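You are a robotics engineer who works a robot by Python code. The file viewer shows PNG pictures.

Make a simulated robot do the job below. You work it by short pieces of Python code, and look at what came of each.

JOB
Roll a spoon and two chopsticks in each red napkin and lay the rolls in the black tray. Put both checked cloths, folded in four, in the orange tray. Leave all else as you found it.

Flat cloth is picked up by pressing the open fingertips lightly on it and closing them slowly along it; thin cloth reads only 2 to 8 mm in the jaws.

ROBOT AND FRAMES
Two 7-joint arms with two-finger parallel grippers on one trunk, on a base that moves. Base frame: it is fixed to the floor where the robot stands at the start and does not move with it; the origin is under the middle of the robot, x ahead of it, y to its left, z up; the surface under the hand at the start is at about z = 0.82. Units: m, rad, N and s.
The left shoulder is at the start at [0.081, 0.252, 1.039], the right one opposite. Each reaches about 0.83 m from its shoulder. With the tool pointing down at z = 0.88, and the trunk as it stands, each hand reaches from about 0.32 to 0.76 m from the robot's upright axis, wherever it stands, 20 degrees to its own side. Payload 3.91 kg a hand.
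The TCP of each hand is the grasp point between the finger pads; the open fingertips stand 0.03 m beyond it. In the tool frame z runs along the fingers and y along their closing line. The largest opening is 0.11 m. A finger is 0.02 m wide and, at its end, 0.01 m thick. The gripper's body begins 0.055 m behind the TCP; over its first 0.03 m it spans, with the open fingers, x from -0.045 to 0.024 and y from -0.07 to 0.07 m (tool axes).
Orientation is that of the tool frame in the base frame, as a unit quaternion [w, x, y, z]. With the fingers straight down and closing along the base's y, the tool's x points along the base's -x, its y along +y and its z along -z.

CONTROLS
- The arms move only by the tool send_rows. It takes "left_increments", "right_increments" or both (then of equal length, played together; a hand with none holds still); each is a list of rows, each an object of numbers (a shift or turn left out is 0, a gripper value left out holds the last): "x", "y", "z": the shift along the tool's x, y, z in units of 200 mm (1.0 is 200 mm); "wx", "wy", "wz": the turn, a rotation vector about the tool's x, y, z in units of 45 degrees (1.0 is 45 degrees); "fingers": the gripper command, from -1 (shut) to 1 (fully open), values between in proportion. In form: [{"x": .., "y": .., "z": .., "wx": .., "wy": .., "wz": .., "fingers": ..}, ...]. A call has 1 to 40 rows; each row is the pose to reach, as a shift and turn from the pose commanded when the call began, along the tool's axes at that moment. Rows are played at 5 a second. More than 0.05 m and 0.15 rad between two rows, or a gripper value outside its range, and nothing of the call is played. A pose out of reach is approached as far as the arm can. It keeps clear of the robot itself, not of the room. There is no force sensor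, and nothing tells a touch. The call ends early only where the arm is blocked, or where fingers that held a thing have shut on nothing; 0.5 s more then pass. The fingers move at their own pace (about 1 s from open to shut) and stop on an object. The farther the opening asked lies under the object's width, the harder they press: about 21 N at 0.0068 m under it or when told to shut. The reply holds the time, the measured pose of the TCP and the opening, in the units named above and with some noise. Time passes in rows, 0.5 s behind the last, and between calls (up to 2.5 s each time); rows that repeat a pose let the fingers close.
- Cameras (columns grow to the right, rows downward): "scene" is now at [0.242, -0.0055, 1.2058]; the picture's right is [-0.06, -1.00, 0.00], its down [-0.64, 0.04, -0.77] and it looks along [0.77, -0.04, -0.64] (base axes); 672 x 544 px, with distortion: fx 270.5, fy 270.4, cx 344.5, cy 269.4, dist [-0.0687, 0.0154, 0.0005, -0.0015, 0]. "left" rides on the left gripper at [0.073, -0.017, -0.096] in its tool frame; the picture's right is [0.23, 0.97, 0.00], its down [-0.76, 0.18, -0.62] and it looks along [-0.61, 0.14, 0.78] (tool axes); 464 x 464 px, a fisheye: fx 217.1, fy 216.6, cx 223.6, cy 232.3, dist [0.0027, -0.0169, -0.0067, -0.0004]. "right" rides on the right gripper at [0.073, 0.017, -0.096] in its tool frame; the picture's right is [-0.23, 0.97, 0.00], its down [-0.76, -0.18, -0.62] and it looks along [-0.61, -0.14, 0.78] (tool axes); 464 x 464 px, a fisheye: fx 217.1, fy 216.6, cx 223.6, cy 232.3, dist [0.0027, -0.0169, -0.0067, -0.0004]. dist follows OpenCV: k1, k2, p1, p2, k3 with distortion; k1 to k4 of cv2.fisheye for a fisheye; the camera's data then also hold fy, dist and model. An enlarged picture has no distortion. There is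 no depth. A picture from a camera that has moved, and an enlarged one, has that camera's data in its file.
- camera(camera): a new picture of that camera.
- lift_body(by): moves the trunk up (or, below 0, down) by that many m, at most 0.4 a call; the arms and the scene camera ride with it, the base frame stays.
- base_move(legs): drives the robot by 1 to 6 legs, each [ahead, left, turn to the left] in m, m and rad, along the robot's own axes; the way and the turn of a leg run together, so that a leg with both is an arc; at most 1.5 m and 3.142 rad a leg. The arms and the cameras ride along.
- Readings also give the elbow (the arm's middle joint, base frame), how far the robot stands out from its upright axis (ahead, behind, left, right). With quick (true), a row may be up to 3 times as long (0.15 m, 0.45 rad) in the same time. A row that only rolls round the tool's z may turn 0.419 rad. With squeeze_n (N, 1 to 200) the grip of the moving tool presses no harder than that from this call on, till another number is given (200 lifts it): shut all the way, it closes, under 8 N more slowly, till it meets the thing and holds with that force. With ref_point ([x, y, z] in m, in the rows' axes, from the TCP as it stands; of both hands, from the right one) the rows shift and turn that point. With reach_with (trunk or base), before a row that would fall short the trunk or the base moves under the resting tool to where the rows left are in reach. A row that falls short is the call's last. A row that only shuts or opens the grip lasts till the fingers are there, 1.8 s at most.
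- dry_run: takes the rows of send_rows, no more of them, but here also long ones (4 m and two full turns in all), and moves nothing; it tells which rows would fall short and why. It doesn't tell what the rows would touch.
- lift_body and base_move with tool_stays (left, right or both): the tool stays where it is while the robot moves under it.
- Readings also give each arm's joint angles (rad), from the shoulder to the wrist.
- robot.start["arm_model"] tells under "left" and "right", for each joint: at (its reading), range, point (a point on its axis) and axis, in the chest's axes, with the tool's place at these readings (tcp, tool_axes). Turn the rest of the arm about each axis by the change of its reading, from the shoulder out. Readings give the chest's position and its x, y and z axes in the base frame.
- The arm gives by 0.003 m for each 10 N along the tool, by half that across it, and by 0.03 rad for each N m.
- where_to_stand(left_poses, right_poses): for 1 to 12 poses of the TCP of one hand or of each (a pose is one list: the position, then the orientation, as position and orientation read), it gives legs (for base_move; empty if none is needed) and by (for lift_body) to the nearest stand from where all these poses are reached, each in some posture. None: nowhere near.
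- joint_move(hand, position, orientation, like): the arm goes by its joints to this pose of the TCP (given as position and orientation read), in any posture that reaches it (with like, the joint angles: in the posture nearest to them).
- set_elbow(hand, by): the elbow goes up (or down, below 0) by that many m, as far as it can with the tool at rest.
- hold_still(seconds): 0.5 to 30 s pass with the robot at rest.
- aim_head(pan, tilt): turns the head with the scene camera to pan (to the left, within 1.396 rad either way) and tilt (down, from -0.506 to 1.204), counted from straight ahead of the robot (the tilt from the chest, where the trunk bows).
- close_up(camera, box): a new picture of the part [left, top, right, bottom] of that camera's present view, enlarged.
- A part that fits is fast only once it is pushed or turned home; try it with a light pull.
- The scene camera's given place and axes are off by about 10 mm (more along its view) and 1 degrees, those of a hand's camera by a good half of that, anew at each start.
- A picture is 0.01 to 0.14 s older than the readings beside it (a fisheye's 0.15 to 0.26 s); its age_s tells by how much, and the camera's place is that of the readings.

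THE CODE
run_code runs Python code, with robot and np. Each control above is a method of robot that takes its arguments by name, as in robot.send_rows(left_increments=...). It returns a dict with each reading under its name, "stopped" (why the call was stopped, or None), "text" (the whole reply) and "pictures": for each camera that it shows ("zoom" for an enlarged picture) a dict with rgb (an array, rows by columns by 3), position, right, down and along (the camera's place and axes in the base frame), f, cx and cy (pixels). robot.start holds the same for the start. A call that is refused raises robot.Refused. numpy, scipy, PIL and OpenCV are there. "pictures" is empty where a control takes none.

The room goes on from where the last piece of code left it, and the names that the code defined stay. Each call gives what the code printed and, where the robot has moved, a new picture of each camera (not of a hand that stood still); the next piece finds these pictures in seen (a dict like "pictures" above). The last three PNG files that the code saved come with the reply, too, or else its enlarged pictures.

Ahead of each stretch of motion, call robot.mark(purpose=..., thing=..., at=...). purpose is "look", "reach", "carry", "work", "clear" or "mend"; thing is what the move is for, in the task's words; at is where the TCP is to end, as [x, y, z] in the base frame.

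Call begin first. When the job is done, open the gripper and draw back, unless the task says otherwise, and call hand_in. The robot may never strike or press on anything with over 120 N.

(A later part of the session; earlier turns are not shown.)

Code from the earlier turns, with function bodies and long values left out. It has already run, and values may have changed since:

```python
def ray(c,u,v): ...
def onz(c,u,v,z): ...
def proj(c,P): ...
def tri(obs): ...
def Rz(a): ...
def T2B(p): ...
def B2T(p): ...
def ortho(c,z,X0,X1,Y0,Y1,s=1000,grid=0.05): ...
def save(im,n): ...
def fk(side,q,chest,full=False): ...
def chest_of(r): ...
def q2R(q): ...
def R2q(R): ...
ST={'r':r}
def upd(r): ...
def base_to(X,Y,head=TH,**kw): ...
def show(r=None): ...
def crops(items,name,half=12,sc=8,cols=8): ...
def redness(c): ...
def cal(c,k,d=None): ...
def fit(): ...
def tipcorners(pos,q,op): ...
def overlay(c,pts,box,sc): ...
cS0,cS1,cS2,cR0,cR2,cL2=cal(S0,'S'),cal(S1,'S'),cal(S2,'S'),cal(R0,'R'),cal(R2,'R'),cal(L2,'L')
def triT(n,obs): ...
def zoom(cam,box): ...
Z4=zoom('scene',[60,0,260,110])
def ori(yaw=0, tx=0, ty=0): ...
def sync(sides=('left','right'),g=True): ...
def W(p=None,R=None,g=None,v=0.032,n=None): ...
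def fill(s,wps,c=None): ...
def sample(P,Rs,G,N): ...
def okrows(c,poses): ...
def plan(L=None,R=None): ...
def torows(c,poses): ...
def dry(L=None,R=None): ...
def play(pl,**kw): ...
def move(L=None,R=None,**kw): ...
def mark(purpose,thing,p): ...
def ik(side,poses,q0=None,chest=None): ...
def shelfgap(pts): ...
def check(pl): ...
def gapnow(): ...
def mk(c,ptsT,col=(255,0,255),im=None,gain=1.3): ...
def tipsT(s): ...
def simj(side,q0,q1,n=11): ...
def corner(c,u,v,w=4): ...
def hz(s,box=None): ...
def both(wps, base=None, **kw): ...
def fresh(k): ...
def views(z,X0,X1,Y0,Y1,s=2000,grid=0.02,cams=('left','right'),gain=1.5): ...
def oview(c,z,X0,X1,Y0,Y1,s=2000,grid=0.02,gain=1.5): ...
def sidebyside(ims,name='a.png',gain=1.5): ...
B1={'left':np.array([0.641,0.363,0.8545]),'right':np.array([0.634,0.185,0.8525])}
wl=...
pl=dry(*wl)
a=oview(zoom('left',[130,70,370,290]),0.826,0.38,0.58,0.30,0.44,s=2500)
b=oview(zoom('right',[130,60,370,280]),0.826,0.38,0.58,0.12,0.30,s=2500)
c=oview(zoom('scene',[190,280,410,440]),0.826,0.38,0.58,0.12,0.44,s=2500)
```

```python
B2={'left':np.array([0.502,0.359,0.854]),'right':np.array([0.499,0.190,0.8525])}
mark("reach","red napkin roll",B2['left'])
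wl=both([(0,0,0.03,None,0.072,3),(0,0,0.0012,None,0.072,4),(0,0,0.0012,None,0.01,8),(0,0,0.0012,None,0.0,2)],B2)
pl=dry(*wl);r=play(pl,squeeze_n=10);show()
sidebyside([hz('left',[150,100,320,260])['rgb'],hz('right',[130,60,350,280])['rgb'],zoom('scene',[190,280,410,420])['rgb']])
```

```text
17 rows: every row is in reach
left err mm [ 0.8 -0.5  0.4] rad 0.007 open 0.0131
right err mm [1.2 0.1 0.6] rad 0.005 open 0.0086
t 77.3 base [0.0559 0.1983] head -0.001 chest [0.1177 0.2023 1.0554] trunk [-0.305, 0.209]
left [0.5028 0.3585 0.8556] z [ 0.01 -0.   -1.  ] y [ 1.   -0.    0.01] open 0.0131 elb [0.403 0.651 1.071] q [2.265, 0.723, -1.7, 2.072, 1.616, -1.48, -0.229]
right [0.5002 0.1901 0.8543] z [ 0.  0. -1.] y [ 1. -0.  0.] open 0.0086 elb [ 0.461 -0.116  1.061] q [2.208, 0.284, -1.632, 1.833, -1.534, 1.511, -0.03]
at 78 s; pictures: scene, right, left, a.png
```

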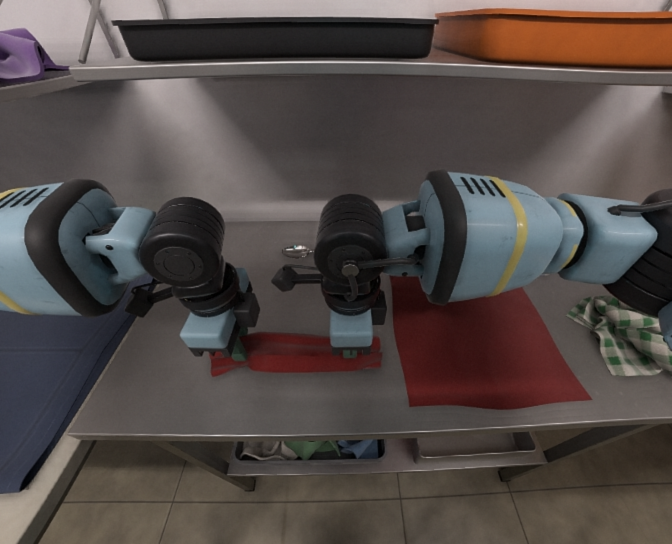

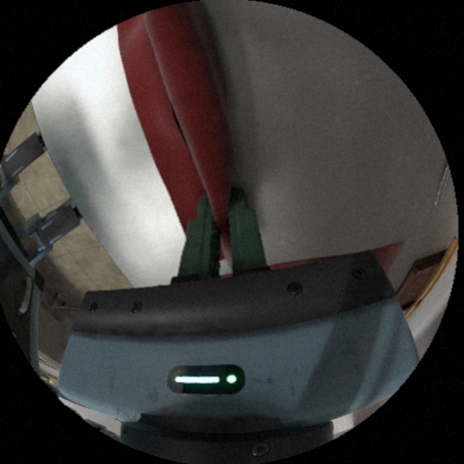

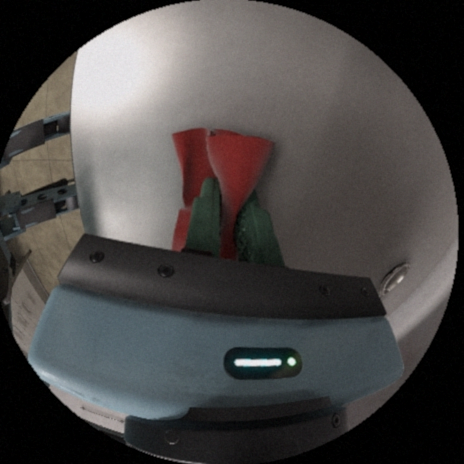

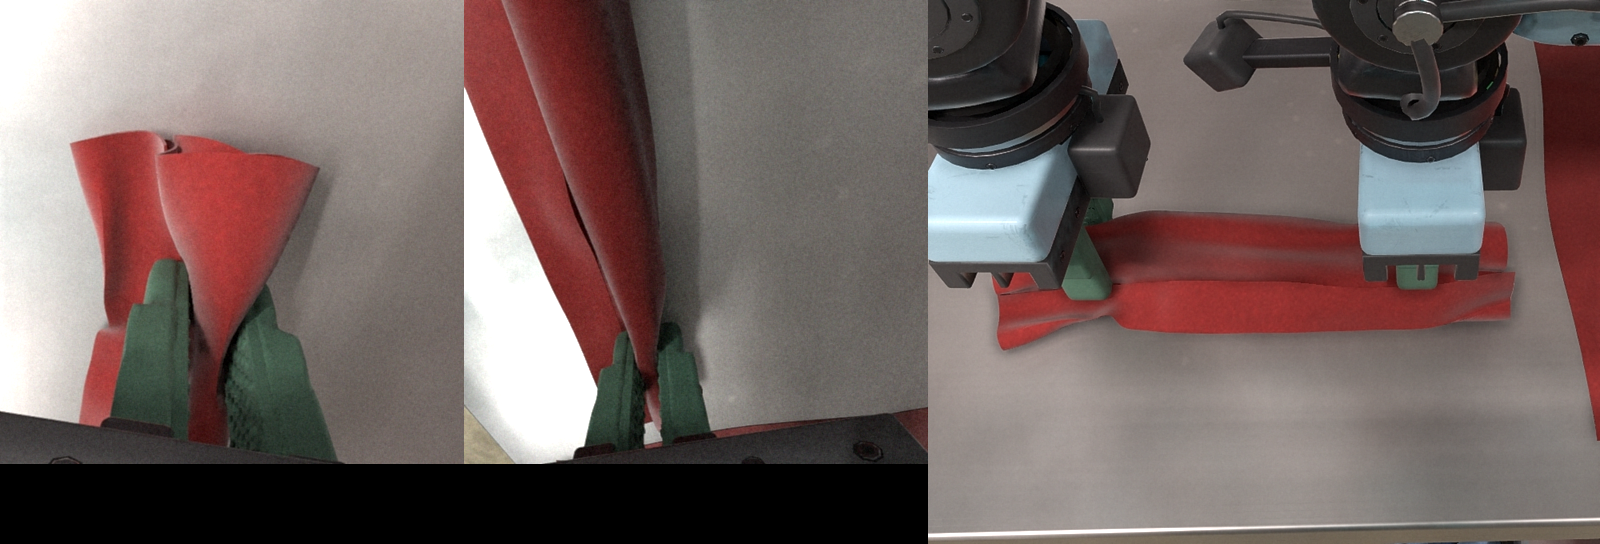

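```python
def tipw(dx,dz,tx,g,n,dy=0):
    R=ori(-90,tx);o=np.array([dx,0,dz-0.03])-0.03*R[:,2]
    return (o[0],dy,o[2],R,g,n)
mark("work","red napkin roll",B2['left']+[-0.04,0,0.005])
wl=both([tipw(0.012,0.035,0,0,3),tipw(0.04,0.045,0,0,3),tipw(0.025,0.018,0,0,3),tipw(-0.01,0.007,0,0,3),tipw(-0.045,0.004,0,0,3)],B2)
pl=dry(*wl);check(pl);r=play(pl);show()
sidebyside([hz('left',[150,100,320,260])['rgb'],hz('right',[130,60,350,280])['rgb'],zoom('scene',[190,280,410,420])['rgb']])
```

```text
15 rows: every row is in reach
left ik err 0.0002 shelf gap min 0.047 at row 5 end q [ 2.28  0.76 -1.7   2.23  1.62 -1.48 -0.1 ] elbow [0.397 0.661 1.074]
right ik err 0.0002 shelf gap min 0.050 at row 5 end q [ 2.22  0.29 -1.63  1.99 -1.53  1.51  0.12] elbow [ 0.46  -0.118  1.064]
left err mm [0.5 0.1 0.3] rad 0.005 open 0.0131
right err mm [-0.1 -0.2  0.4] rad 0.005 open 0.0083
t 81.1 base [0.0559 0.1983] head -0.001 chest [0.1175 0.2024 1.0543] trunk [-0.305, 0.209]
left [0.4575 0.3591 0.8583] z [ 0.  0. -1.] y [ 1. -0.  0.] open 0.0131 elb [0.397 0.661 1.073] q [2.283, 0.759, -1.696, 2.234, 1.62, -1.484, -0.103]
right [0.4539 0.1898 0.8569] z [ 0.  0. -1.] y [ 1. -0.  0.] open 0.0083 elb [ 0.459 -0.118  1.064] q [2.222, 0.293, -1.628, 1.988, -1.529, 1.51, 0.117]
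at 81 s; pictures: scene, right, left, a.png
```

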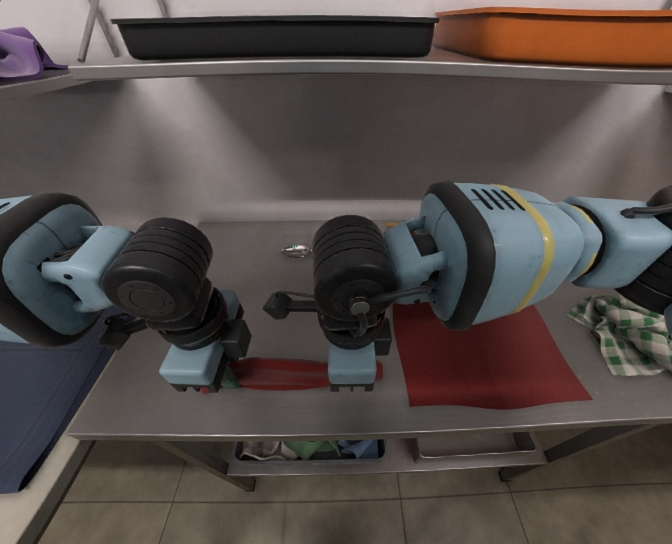

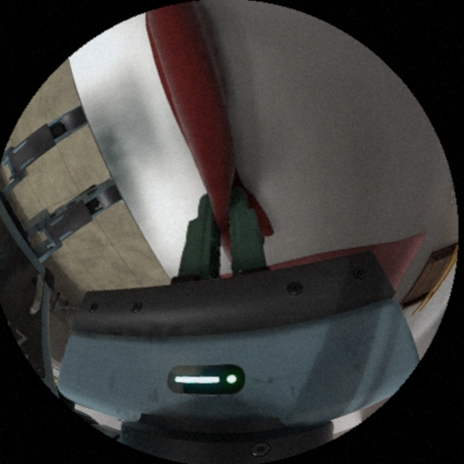

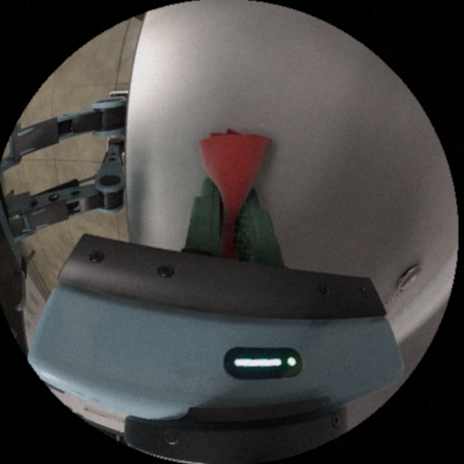

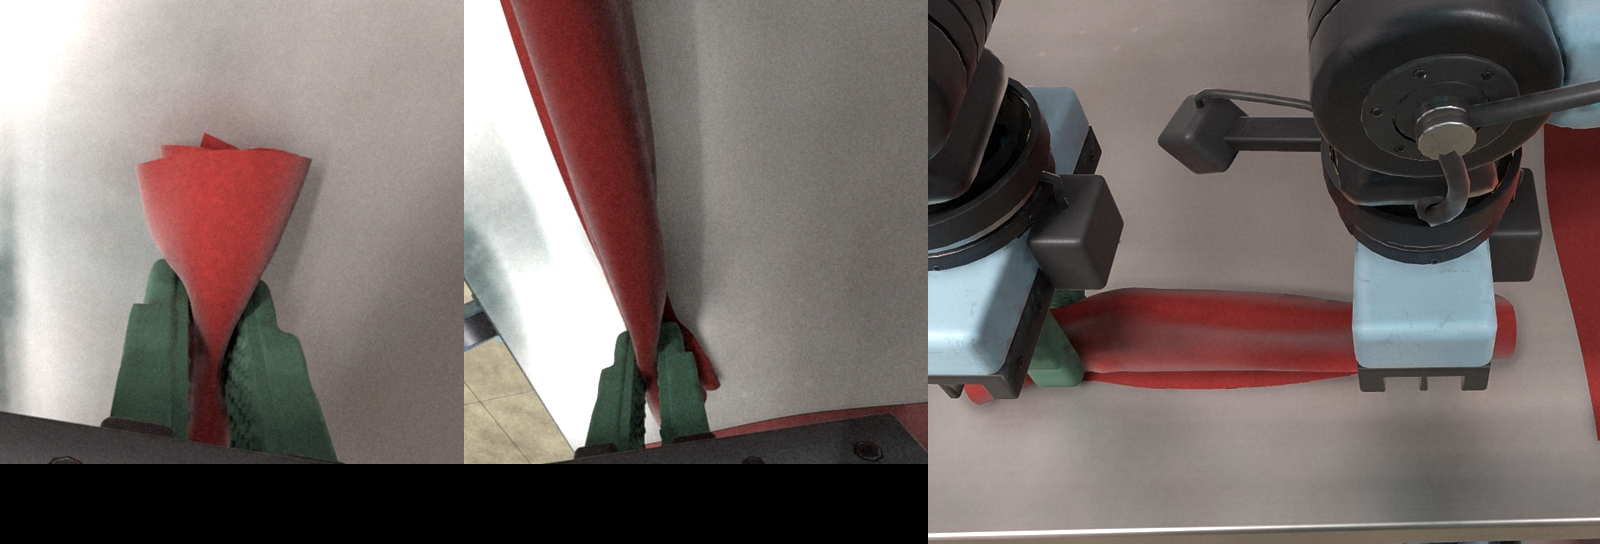

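```python
mark("carry","red napkin roll",[0.457,0.359,1.11])
r=move(*both([(0,0,0.05,None,0,4)]))
r=upd(robot.lift_body(by=0.20));print(r['text']);sync();show()
sidebyside([hz('left',[150,100,320,260])['rgb'],hz('right',[130,60,350,280])['rgb']])
```

```text
left err mm [-0.   0.3  0.2] rad 0.004 open 0.0131
right err mm [0.1 0.  0.1] rad 0.005 open 0.0083
t: 85.7
left_position: [0.5795, -0.0526, 1.1067]
left_orientation: [0.001, 0.918, 0.396, 0.0]
left_opening: 0.0131
left_joint angles: [1.618, 0.674, -1.293, 1.97, 1.566, -1.794, -0.286]
left_elbow: [0.6889, 0.2281, 1.2289]
right_position: [0.4618, -0.1731, 1.1048]
right_orientation: [0.0, 0.918, 0.396, 0.0]
right_opening: 0.0083
right_joint angles: [1.78, 0.271, -1.499, 1.737, -1.511, 1.648, -0.101]
right_elbow: [0.21, -0.35, 1.27]
trunk travel left (down, up): [-0.505, 0.009]
robot x, y, heading: [0.1767, 0.106, -0.757]
stands out: [0.46, 0.28, 0.51, 0.37]
chest position: [0.1728, 0.1157, 1.2558]
chest axes: [[0.7154, -0.6797, -0.1621], [0.6888, 0.725, -0.0001], [0.1176, -0.1116, 0.9868]]
head pan, tilt: [0.0, 0.75]
t 85.7 base [0.0559 0.1983] head -0.001 chest [0.0464 0.2027 1.2558] trunk [-0.505, 0.009]
left [0.4578 0.3592 1.1067] z [ 0. -0. -1.] y [ 1. -0.  0.] open 0.0131 elb [0.345 0.638 1.229] q [1.618, 0.674, -1.293, 1.97, 1.566, -1.794, -0.286]
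right [0.4548 0.1907 1.1048] z [ 0.  0. -1.] y [ 1. -0.  0.] open 0.0083 elb [ 0.393 -0.111  1.27 ] q [1.78, 0.271, -1.499, 1.737, -1.511, 1.648, -0.101]
at 86 s; pictures: scene, right, left, a.png
```

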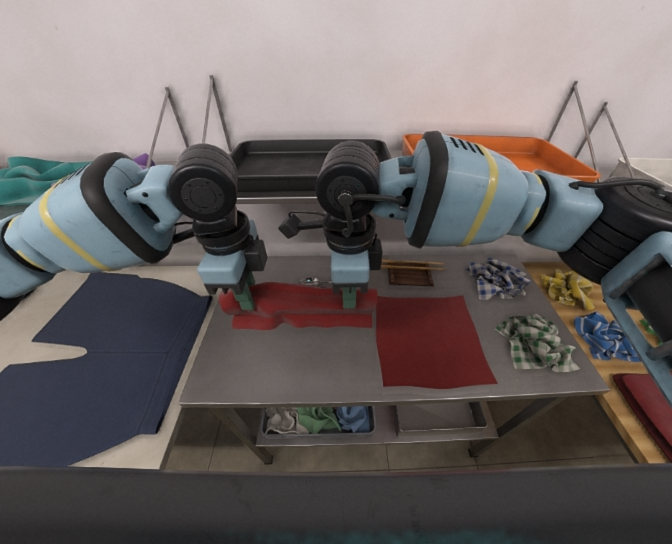

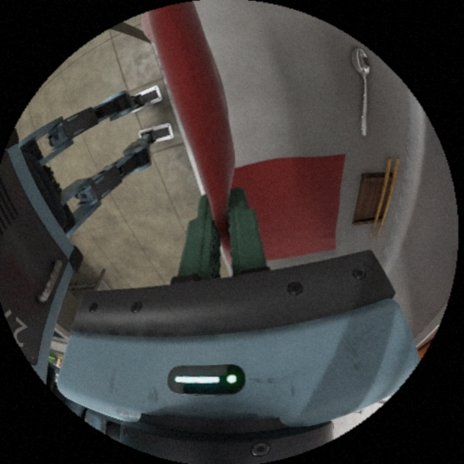

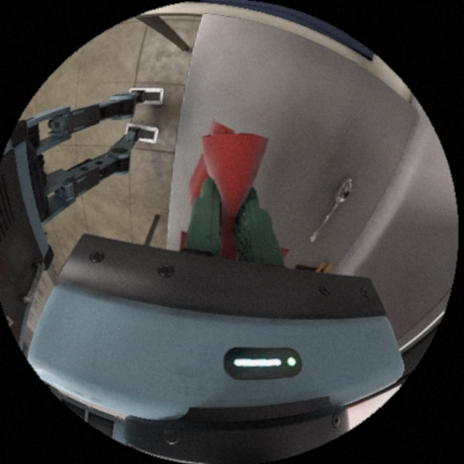

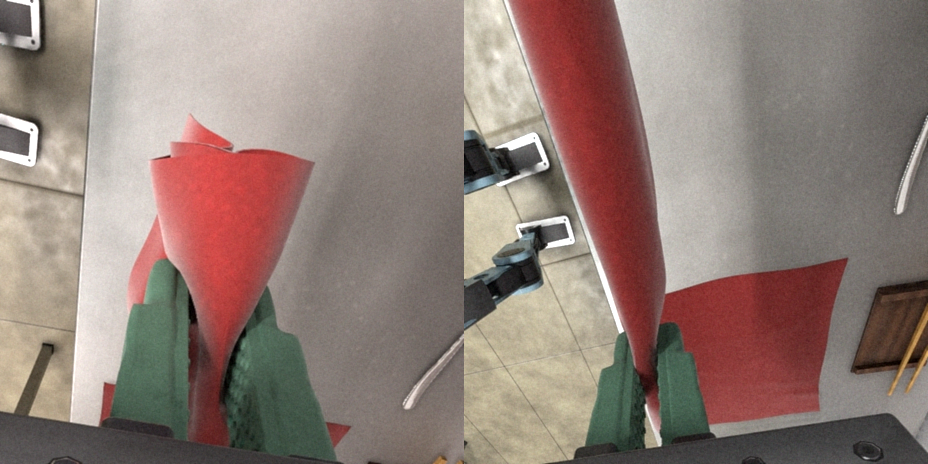

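```python
S5=seen['scene'];cS5=cal(S5,'S')
Zr=zoom('scene',[200,250,400,350]);Zt=zoom('scene',[200,100,420,220]);Zo=zoom('scene',[390,100,620,220])
```

```text
at 89 s; pictures: 102_zoom.png, 103_zoom.png, 104_zoom.png
```

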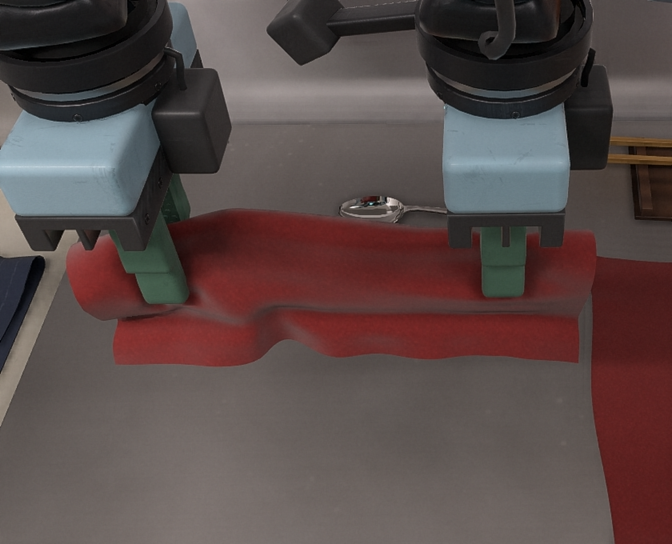

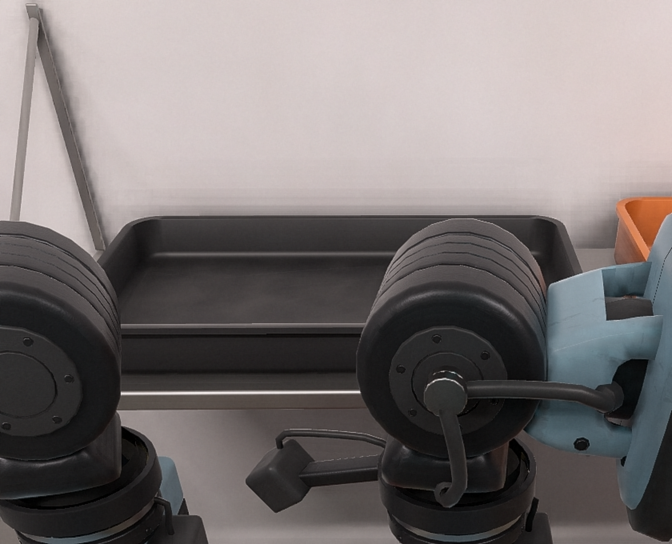

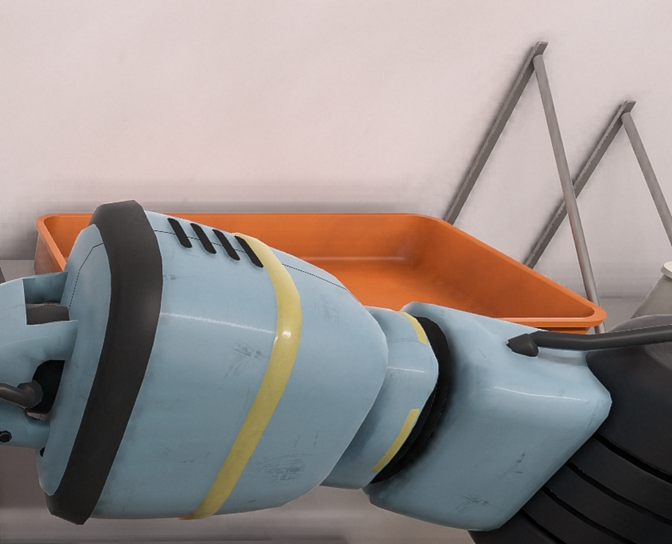

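```python
for n,(c,u,v,z) in dict(bBL=(Zt,140,217,1.21),bBR=(Zt,556,216,1.21),bL=(Zt,98,256,1.21),bR=(Zt,581,265,1.21),bF1=(Zt,130,328,1.21),bF2=(Zt,350,327,1.21),floorBL=(Zt,152,258,1.176),floorB=(Zt,380,257,1.176),shelfF=(Zt,240,392,1.172),shelfFb=(Zt,240,408,1.155),
   oBL=(Zo,38,215,1.219),oBR=(Zo,432,214,1.219),oFR=(Zo,606,320,1.219),oF=(Zo,540,323,1.219),ofloorBR=(Zo,405,262,1.176)).items(): print(n,B2T(onz(c,u,v,z)))
def tri_line(c1,p1,c2,p2):
    # edge parallel to Y seen in two views -> X,z
    A=[];b=[]
    for c,p in((c1,p1),(c2,p2)):
        o,w=ray(c,*p);o=B2T(o);w=B2T(w);A.append([w[2],-w[0]]);b.append(w[2]*o[0]-w[0]*o[2])
    return np.linalg.solve(A,b)
print('shelf top edge',tri_line(Zt,(240,392),Z4,(650,228)),'bottom',tri_line(Zt,(240,408),Z4,(650,282)),'rim',tri_line(Zt,(240,329),Z4,(650,72)))
cL=cal(seen['left'],'L');cR=cal(seen['right'],'R')
print('flap bottom',B2T(onz(Zr,420,357,1.04)),B2T(onz(Zr,420,357,1.03)), 'ends',B2T(onz(Zr,68,262,1.09)),B2T(onz(Zr,596,262,1.09)))
def tipP(p,R): return np.array(p)-0.03*R[:,2]
def two(c,tx,g,n=None,half=0.0845,dxl=0.003):
    R=ori(-90,tx)
    return W(tipP([c[0]+dxl,c[1]+half,c[2]+0.0015],R),R,g,n=n),W(tipP([c[0],c[1]-half,c[2]],R),R,g,n=n)
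def twos(l): 
    z=[two(*a) for a in l];return [a for a,b in z],[b for a,b in z]
wl=twos([([0.50,0.27,1.22],15,0),([0.60,0.266,1.285],25,0),([0.76,0.266,1.275],30,0),([0.775,0.266,1.215],30,0),([0.70,0.266,1.182],15,0)])
pl=dry(*wl)
```

```text
bBL [0.8415 0.4376 1.21  ]
bBR [0.8474 0.1021 1.21  ]
bL [0.758  0.4457 1.21  ]
bR [0.7439 0.0953 1.21  ]
bF1 [0.6396 0.3895 1.21  ]
bF2 [0.6419 0.2531 1.21  ]
floorBL [0.8463 0.4376 1.176 ]
floorB [0.8502 0.2468 1.176 ]
shelfF [0.6292 0.3259 1.172 ]
shelfFb [0.6386 0.3305 1.155 ]
oBL [0.8617 0.0502 1.219 ]
oBR [ 0.8688 -0.3125  1.219 ]
oFR [ 0.6427 -0.3056  1.219 ]
oF [ 0.6376 -0.2564  1.219 ]
ofloorBR [ 0.8695 -0.3102  1.176 ]
shelf top edge [0.6225 1.1757] bottom [0.6268 1.1618] rim [0.6382 1.2102]
flap bottom [0.4283 0.2303 1.04  ] [0.4351 0.2311 1.03  ] ends [0.45   0.4026 1.09  ] [0.4499 0.1419 1.09  ]
19 rows: right hand would fall short: row 13, 14, 15, 16, 17 (row 13: the arm is stretched; short by 0.009 m and 0.0 rad; another posture of the arm reaches the last pose; with reach_with the robot looks for a place from which the rows are in reach)
at 91 s; pictures: scene
```

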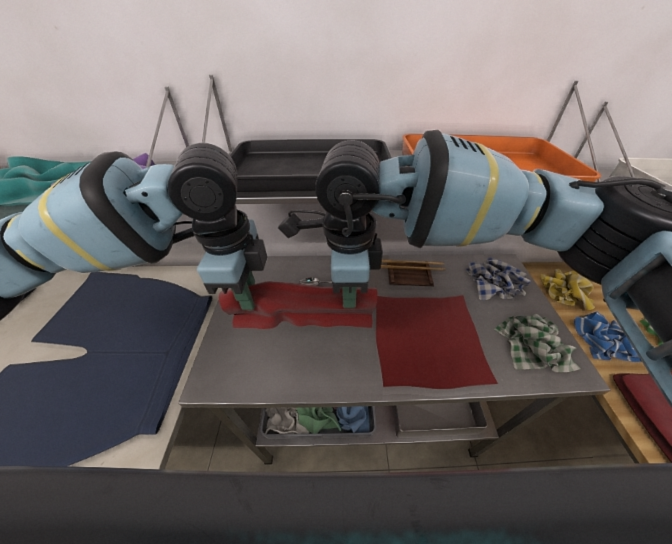

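```python
mark("carry","red napkin roll",[0.76,0.355,1.29])
r=move(*twos([([0.475,0.24,1.19],10,0),([0.53,0.222,1.275],20,0)]))
r=base_to(0.145,0.245);sync();show()
wl=twos([([0.72,0.271,1.272],20,0),([0.765,0.271,1.245],20,0)])
pl=dry(*wl);r=play(pl);show()
Zt=zoom('scene',[200,100,480,300])
```

```text
left err mm [ 2.7 -0.8  2.1] rad 0.009 open 0.0131
right err mm [ 0.9 -0.9  2.3] rad 0.009 open 0.0085
t 95.3 base [0.144 0.248] head -0.001 chest [0.1331 0.248  1.2559] trunk [-0.506, 0.009]
left [0.6097 0.3528 1.307 ] z [ 0.35 -0.   -0.94] y [ 0.94 -0.    0.35] open 0.0133 elb [0.441 0.622 1.372] q [2.103, 0.461, -1.349, 1.655, 1.609, -1.796, -0.37]
right [0.6063 0.1836 1.3055] z [ 0.34  0.   -0.94] y [0.94 0.   0.34] open 0.0083 elb [ 0.446 -0.093  1.386] q [2.142, 0.358, -1.403, 1.599, -1.506, 1.756, -0.323]
6 rows: every row is in reach
left err mm [1.1 0.4 0.3] rad 0.011 open 0.0133
right err mm [ 1.3  1.3 -0.2] rad 0.007 open 0.0085
t 97.0 base [0.1443 0.2482] head -0.001 chest [0.1346 0.2487 1.2556] trunk [-0.506, 0.009]
left [0.7588 0.3559 1.275 ] z [ 0.35 -0.01 -0.94] y [ 0.94 -0.    0.35] open 0.0133 elb [0.47  0.546 1.352] q [2.026, 0.227, -1.435, 0.986, 1.463, -1.635, -0.817]
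right [0.756  0.1878 1.273 ] z [ 0.34  0.01 -0.94] y [ 0.94 -0.    0.34] open 0.0085 elb [ 0.47  -0.008  1.359] q [2.051, 0.101, -1.484, 0.885, -1.641, 1.614, -0.789]
at 97 s; pictures: scene, right, left, 111_zoom.png
```

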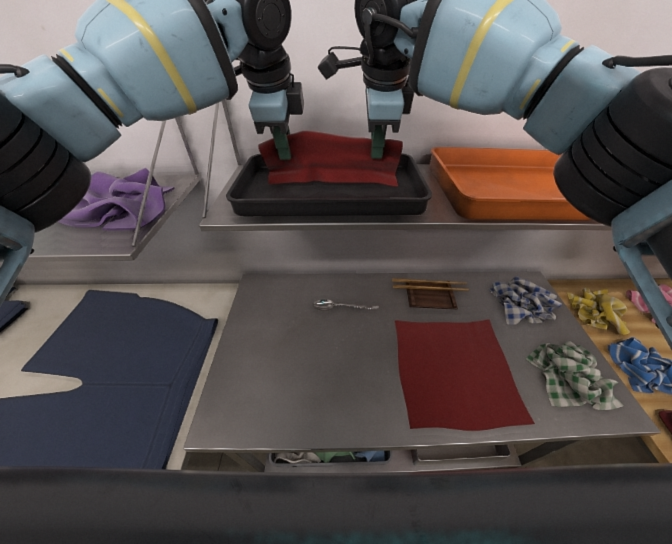

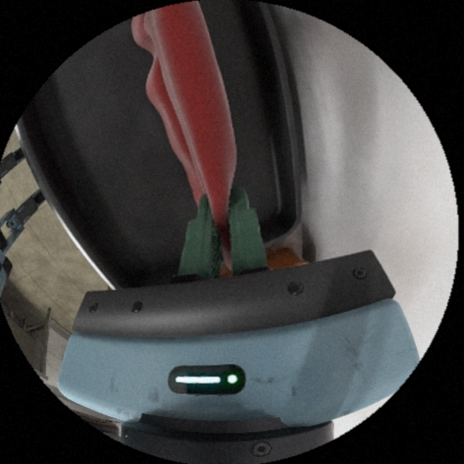

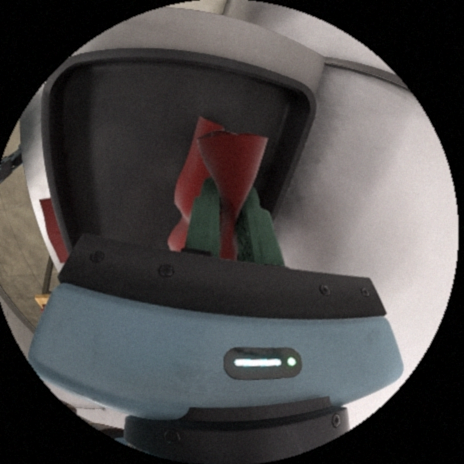

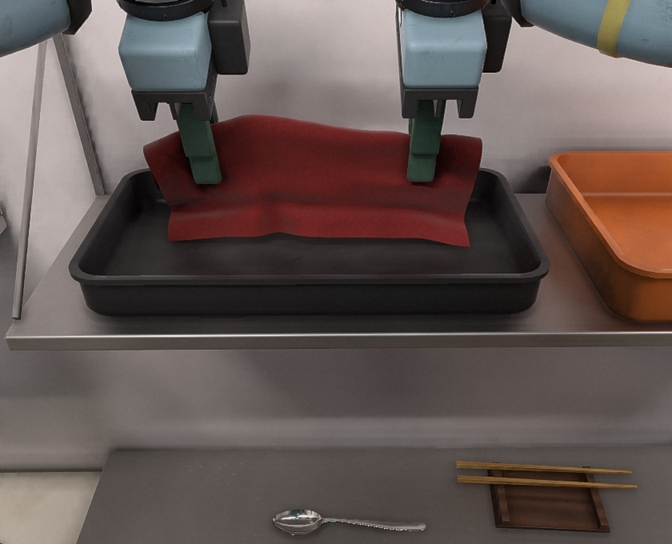

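```python
mark("carry","red napkin roll",[0.70,0.356,1.217])
wl=twos([([0.785,0.271,1.228],18,0,3),([0.765,0.271,1.203],12,0,3),([0.73,0.271,1.190],5,0,3),([0.697,0.271,1.185],0,0,3)])
pl=dry(*wl);r=play(pl);show()
sidebyside([hz('left',[150,100,320,260])['rgb'],hz('right',[130,60,350,280])['rgb'],zoom('scene',[220,130,440,260])['rgb']])
```

```text
12 rows: every row is in reach
left err mm [0.7 0.3 5. ] rad 0.006 open 0.0133
right err mm [ 1.3 -0.   3.7] rad 0.005 open 0.0086
t 99.9 base [0.1443 0.2482] head -0.001 chest [0.1327 0.2485 1.2562] trunk [-0.506, 0.009]
left [0.7007 0.3558 1.2215] z [ 0. -0. -1.] y [ 1. -0.  0.] open 0.0133 elb [0.477 0.55  1.324] q [1.934, 0.239, -1.41, 1.026, 1.635, -1.843, -0.757]
right [0.6983 0.1865 1.2187] z [ 0.  0. -1.] y [ 1. -0.  0.] open 0.0086 elb [ 0.478 -0.015  1.33 ] q [1.951, 0.122, -1.449, 0.939, -1.48, 1.815, -0.731]
at 100 s; pictures: scene, right, left, a.png
```

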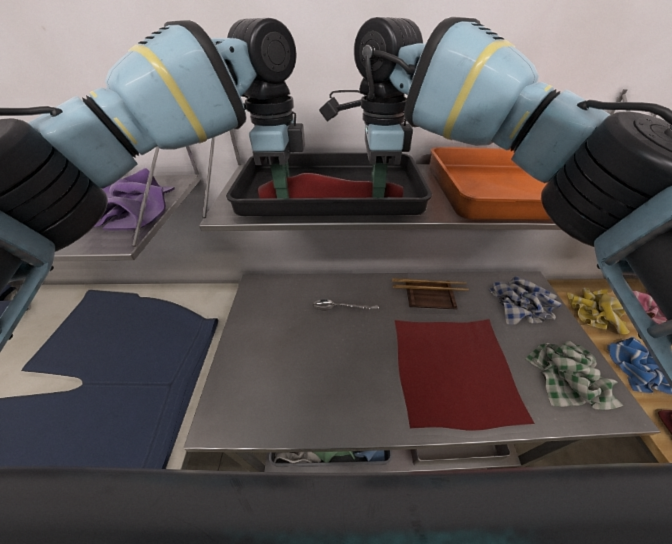

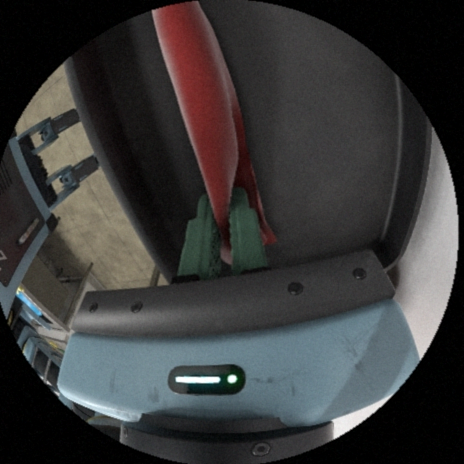

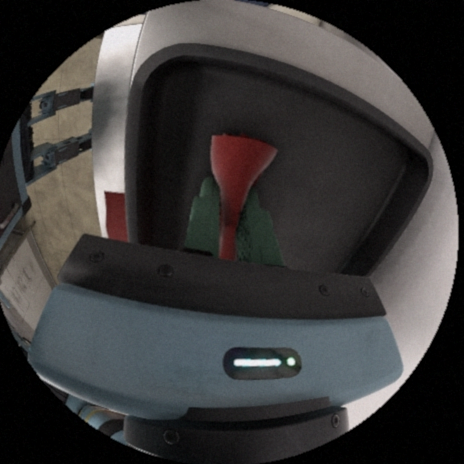

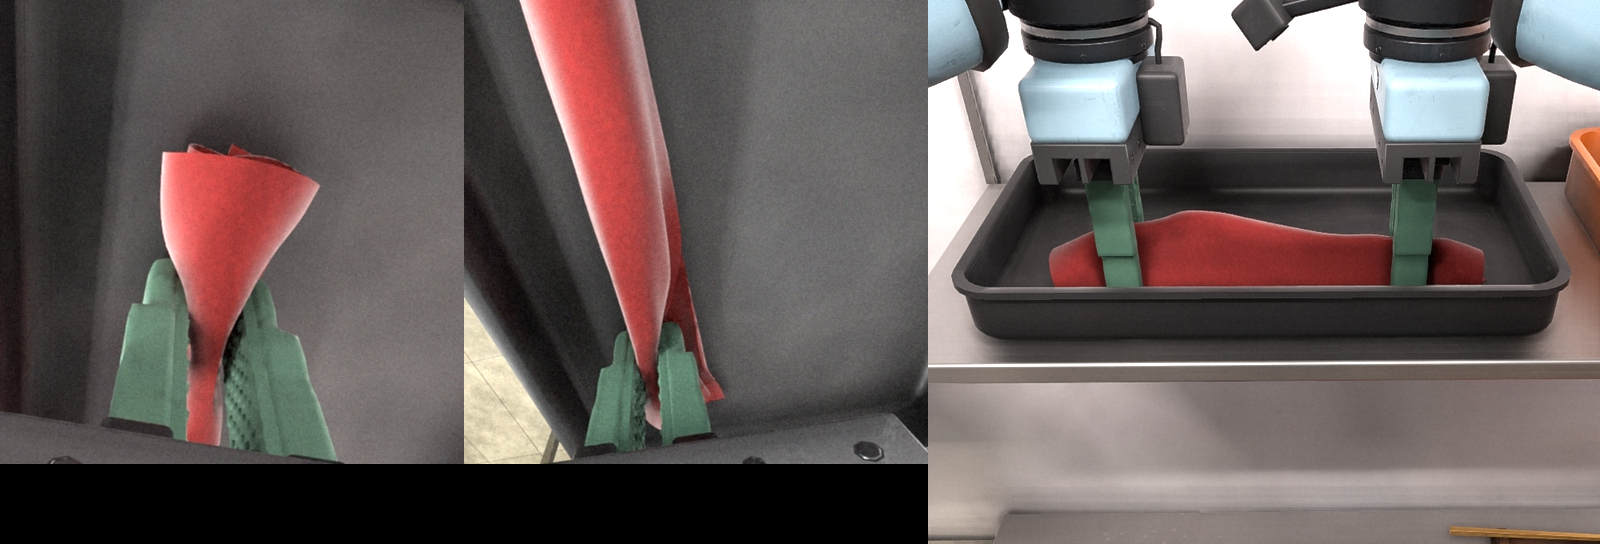

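```python
mark("clear","red napkin roll",[0.58,0.36,1.30])
wl=twos([([0.698,0.271,1.192],0,0.012,1),([0.718,0.271,1.194],3,0.052,4),([0.728,0.271,1.215],8,0.056,3),([0.735,0.271,1.245],15,0.056,2),([0.66,0.271,1.265],15,0.05,3),([0.56,0.271,1.255],10,0.04,4)])
pl=dry(*wl);r=play(pl,squeeze_n=200);show()
sidebyside([zoom('scene',[220,130,440,260])['rgb'],zoom('left',[280,110,440,290])['rgb'],zoom('right',[280,50,440,270])['rgb']])
```

```text
17 rows: every row is in reach
left err mm [-0.   0.7 -0.1] rad 0.004 open 0.0394
right err mm [ 0.4  0.8 -0.3] rad 0.005 open 0.0401
t 104.4 base [0.1442 0.2481] head -0.001 chest [0.1329 0.2485 1.2567] trunk [-0.506, 0.009]
left [0.5578 0.3562 1.2859] z [ 0.17 -0.   -0.98] y [0.98 0.   0.17] open 0.0394 elb [0.432 0.635 1.379] q [2.135, 0.506, -1.41, 1.758, 1.827, -1.796, -0.267]
right [0.5552 0.1873 1.2842] z [ 0.17 -0.   -0.99] y [ 0.99 -0.    0.17] open 0.0401 elb [ 0.438 -0.1    1.398] q [2.189, 0.38, -1.48, 1.689, -1.279, 1.733, -0.225]
at 104 s; pictures: scene, right, left, a.png
```

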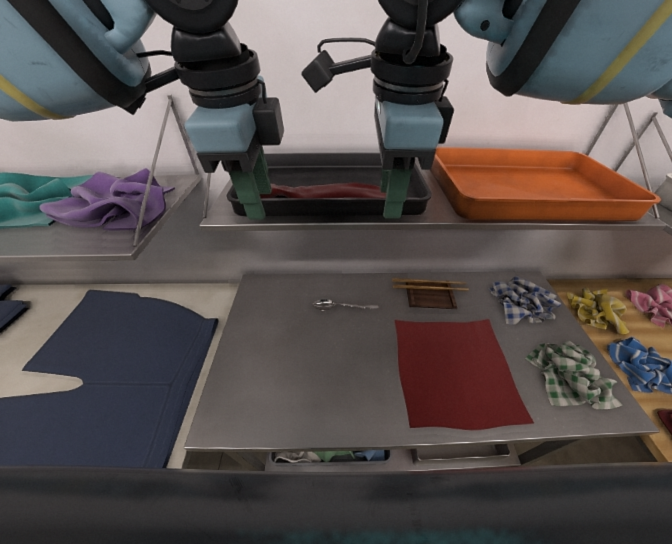

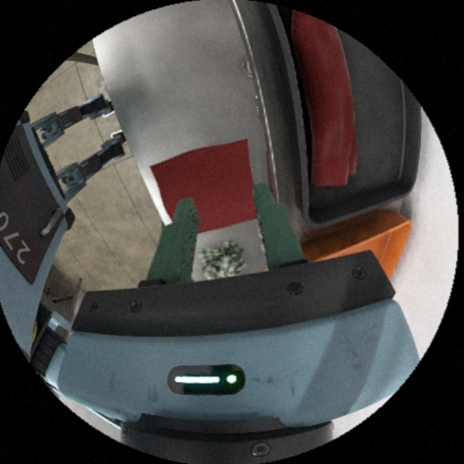

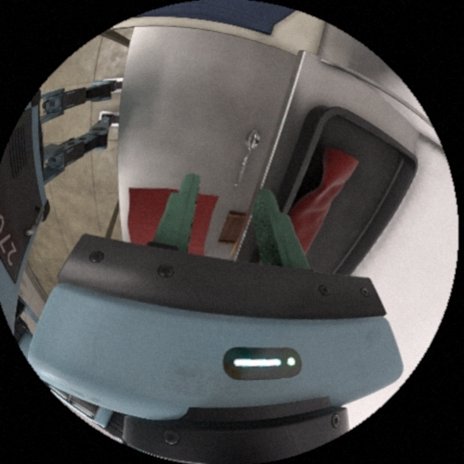

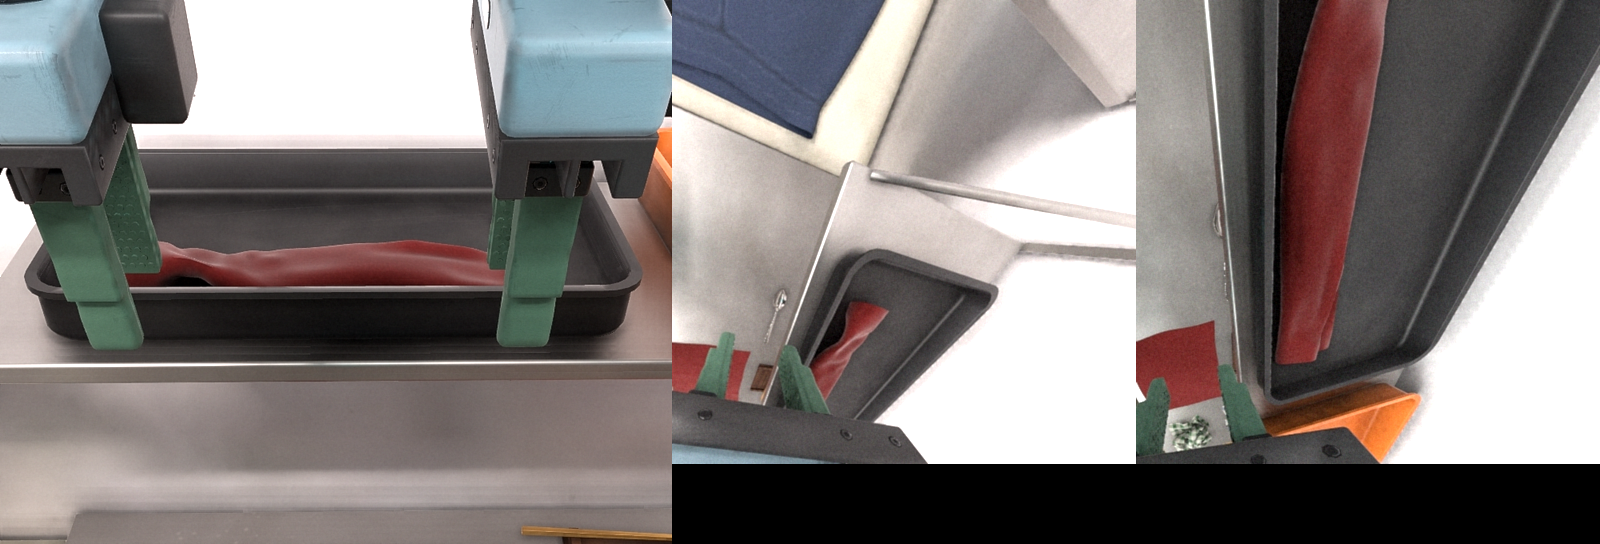

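```python
mark("reach","spoon and two chopsticks",[0.52,0.02,0.89])
r=move([W([0.525,0.33,1.22],ori(-92,3),0.036,n=3),W([0.52,0.29,1.09],ori(-95),0.034)],[W([0.525,0.14,1.22],ori(-91,3),0.042,n=3),W([0.52,0.02,1.09],ori(-93),0.045)])
r=upd(robot.lift_body(by=-0.20));sync();show();gapnow()
Zs2=zoom('scene',[260,200,420,290]);Zc2=zoom('scene',[400,200,540,290])
```

```text
left err mm [ 0.5 -0.7 -0.8] rad 0.005 open 0.0335
right err mm [0.8 0.6 0. ] rad 0.006 open 0.043
STOPPED the arm was blocked; the commanded pose is now the measured one
t 108.5 base [0.1442 0.2481] head -0.001 chest [0.1824 0.2485 1.1678] trunk [-0.421, 0.093]
left [0.5209 0.2897 0.9922] z [-0.02 -0.   -1.  ] y [ 1.   -0.09 -0.02] open 0.0335 elb [0.521 0.592 1.123] q [1.864, 0.37, -1.363, 2.04, 1.548, -1.768, 0.0]
right [0.5208 0.021  0.9925] z [-0.02  0.   -1.  ] y [ 1.   -0.05 -0.02] open 0.043 elb [ 0.411 -0.261  1.129] q [1.817, 0.965, -1.283, 2.267, -1.541, 1.747, -0.232]
shelf gaps [np.float64(0.012), np.float64(0.041)]
at 108 s; pictures: scene, right, left, 127_zoom.png, 128_zoom.png
```

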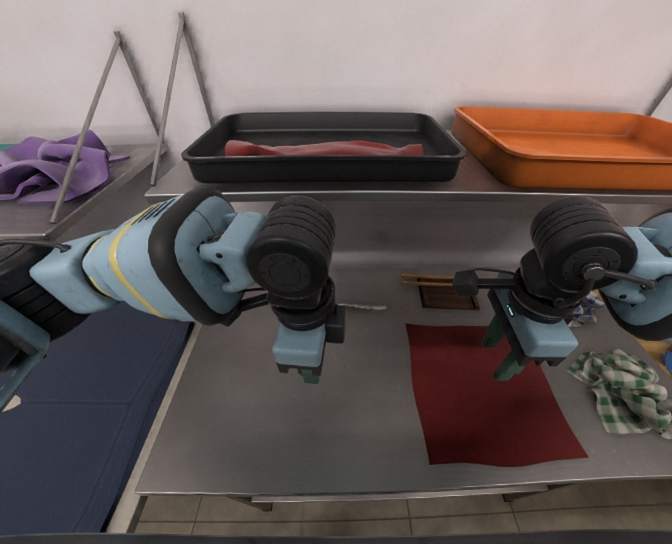

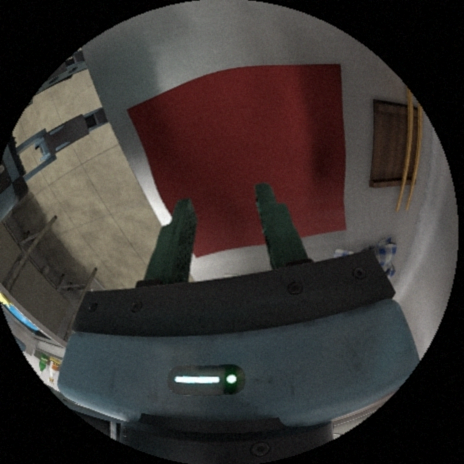

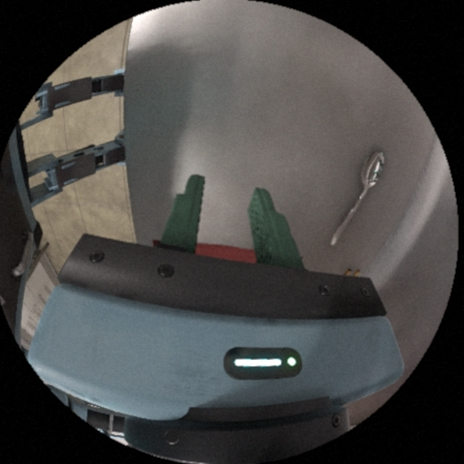

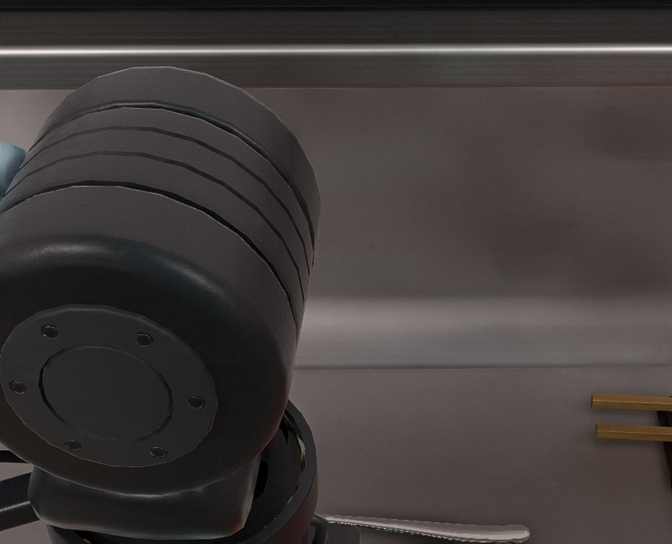

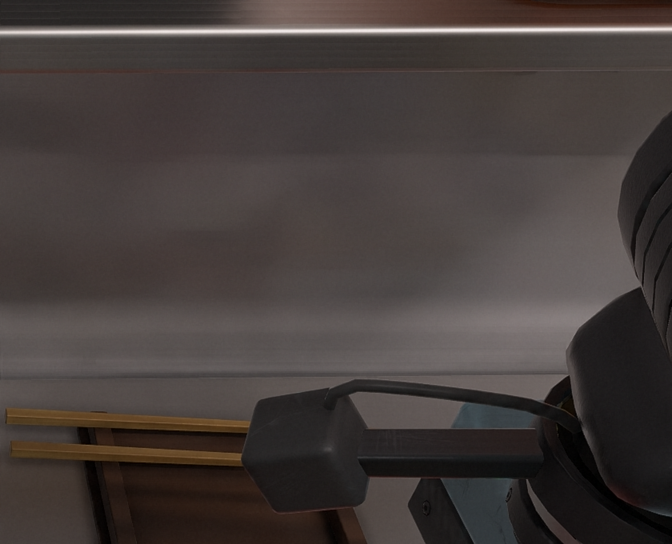

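```python
print(r['text'])
S6=seen['scene'];cS6=cal(S6,'S')
import os;print(sorted(os.listdir('.'))[-25:])
Zq=zoom('scene',[0,100,260,340])
a=overlay(cS0,np.zeros((1,3)),(230,30,420,110),5);b=overlay(cS2,np.zeros((1,3)),(0,20,190,100),5);c=overlay(cS5,np.zeros((1,3)),(0,150,190,230),5)
save(np.vstack([a,b,c]),'a.png');save(Zq['rgb'],'b.png')
```

```text
t: 108.5
left_position: [0.5778, -0.1464, 0.9922]
left_orientation: [-0.008, 0.935, 0.356, -0.004]
left_opening: 0.0335
left_joint angles: [1.864, 0.37, -1.363, 2.04, 1.548, -1.768, 0.0]
left_elbow: [0.785, 0.074, 1.123]
right_position: [0.3934, -0.3419, 0.9925]
right_orientation: [-0.01, 0.927, 0.374, -0.004]
right_opening: 0.043
right_joint angles: [1.817, 0.965, -1.283, 2.267, -1.541, 1.747, -0.232]
right_elbow: [0.12, -0.472, 1.1289]
trunk travel left (down, up): [-0.421, 0.093]
robot x, y, heading: [0.2751, 0.0817, -0.757]
stands out: [0.45, 0.28, 0.41, 0.58]
chest position: [0.3032, 0.0558, 1.1678]
chest axes: [[0.6613, -0.6251, -0.4146], [0.6869, 0.7268, 0.0], [0.3014, -0.2848, 0.91]]
head pan, tilt: [0.0, 0.75]
stopped: the arm was blocked; the commanded pose is now the measured one
['.link', '.mark', '.new', '.shown', 'a.png', 'b.png', 'c.png', 'now.json', 'o1.png', 'o2.png', 'o3.png', 'pics', 'printed.txt']
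at 108 s; pictures: a.png, b.png
```

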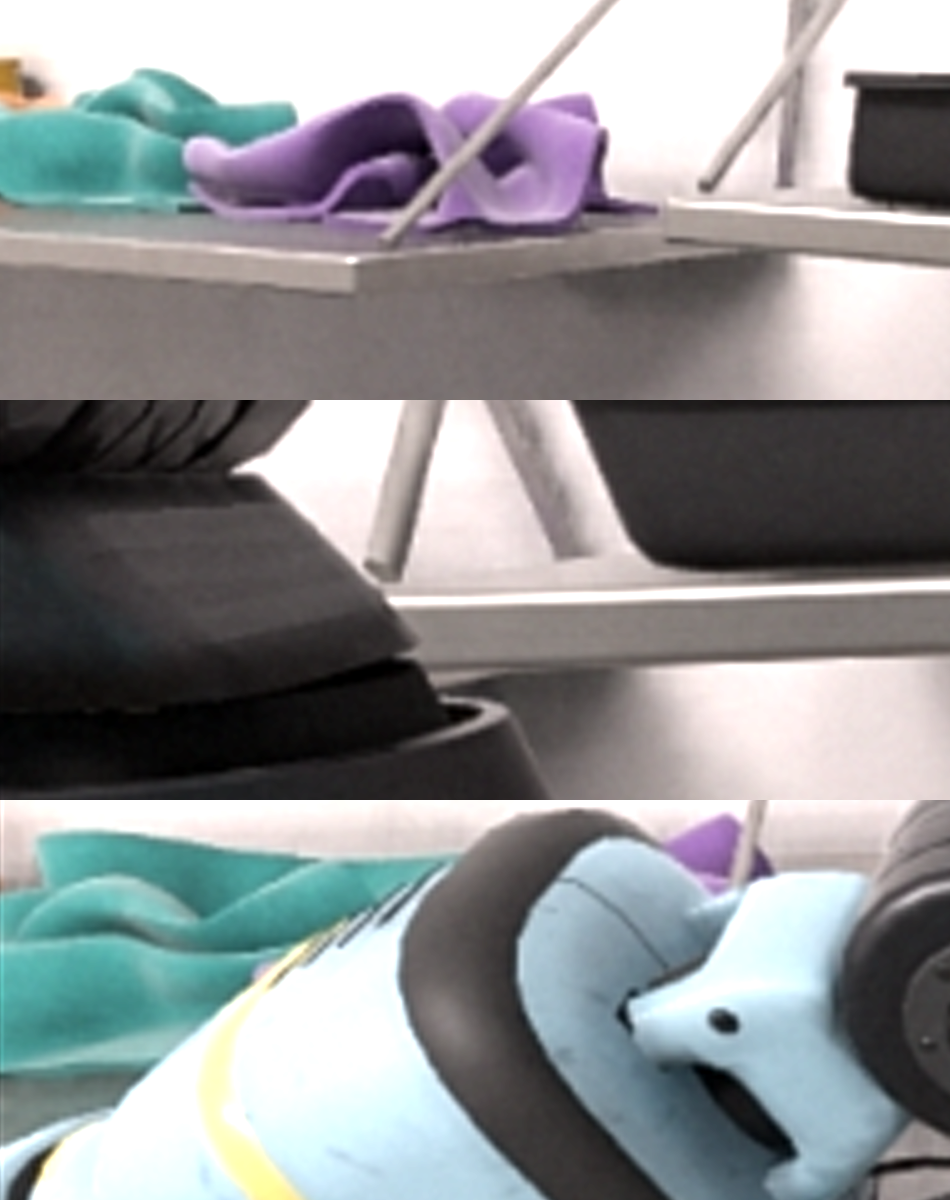

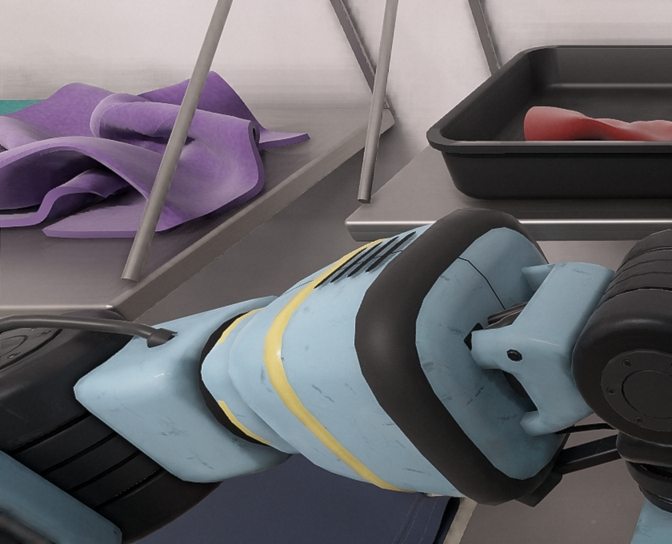

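```python
p=triT('left shelf corner',[(cS0,230+355/5,30+259/5),(Zq,113,307)])
triT('main shelf corner',[(cS0,230+668/5,30+203/5),(Zq,347,223)])
print('back',B2T(onz(Zq,390,112,p[2])),'front left',B2T(onz(Zq,0,306,p[2])))
r=ST['r']
for s in('left','right'): print(B2T(np.array(fk(s,r[s+'_joint angles'],chest_of(r),True)[2])).round(3))
sidebyside([zoom('left',[10,30,150,230])['rgb'],zoom('right',[0,40,140,200])['rgb']])
```

```text
left shelf corner [0.5712 0.587  1.1541] [0.0003, 0.0003]
main shelf corner [0.6247 0.4868 1.173 ] [0.0004, 0.0004]
back [0.8608 0.5878 1.1541] front left [0.5718 0.6449 1.1541]
[[0.201 0.431 1.16 ]
 [0.201 0.501 1.16 ]
 [0.293 0.536 1.147]
 [0.52  0.593 1.123]
 [0.542 0.494 1.141]
 [0.525 0.29  1.182]
 [0.524 0.29  1.127]]
[[ 0.2    0.067  1.16 ]
 [ 0.2   -0.003  1.16 ]
 [ 0.256 -0.086  1.149]
 [ 0.411 -0.261  1.129]
 [ 0.467 -0.176  1.147]
 [ 0.525  0.021  1.182]
 [ 0.524  0.021  1.127]]
at 108 s; pictures: a.png
```

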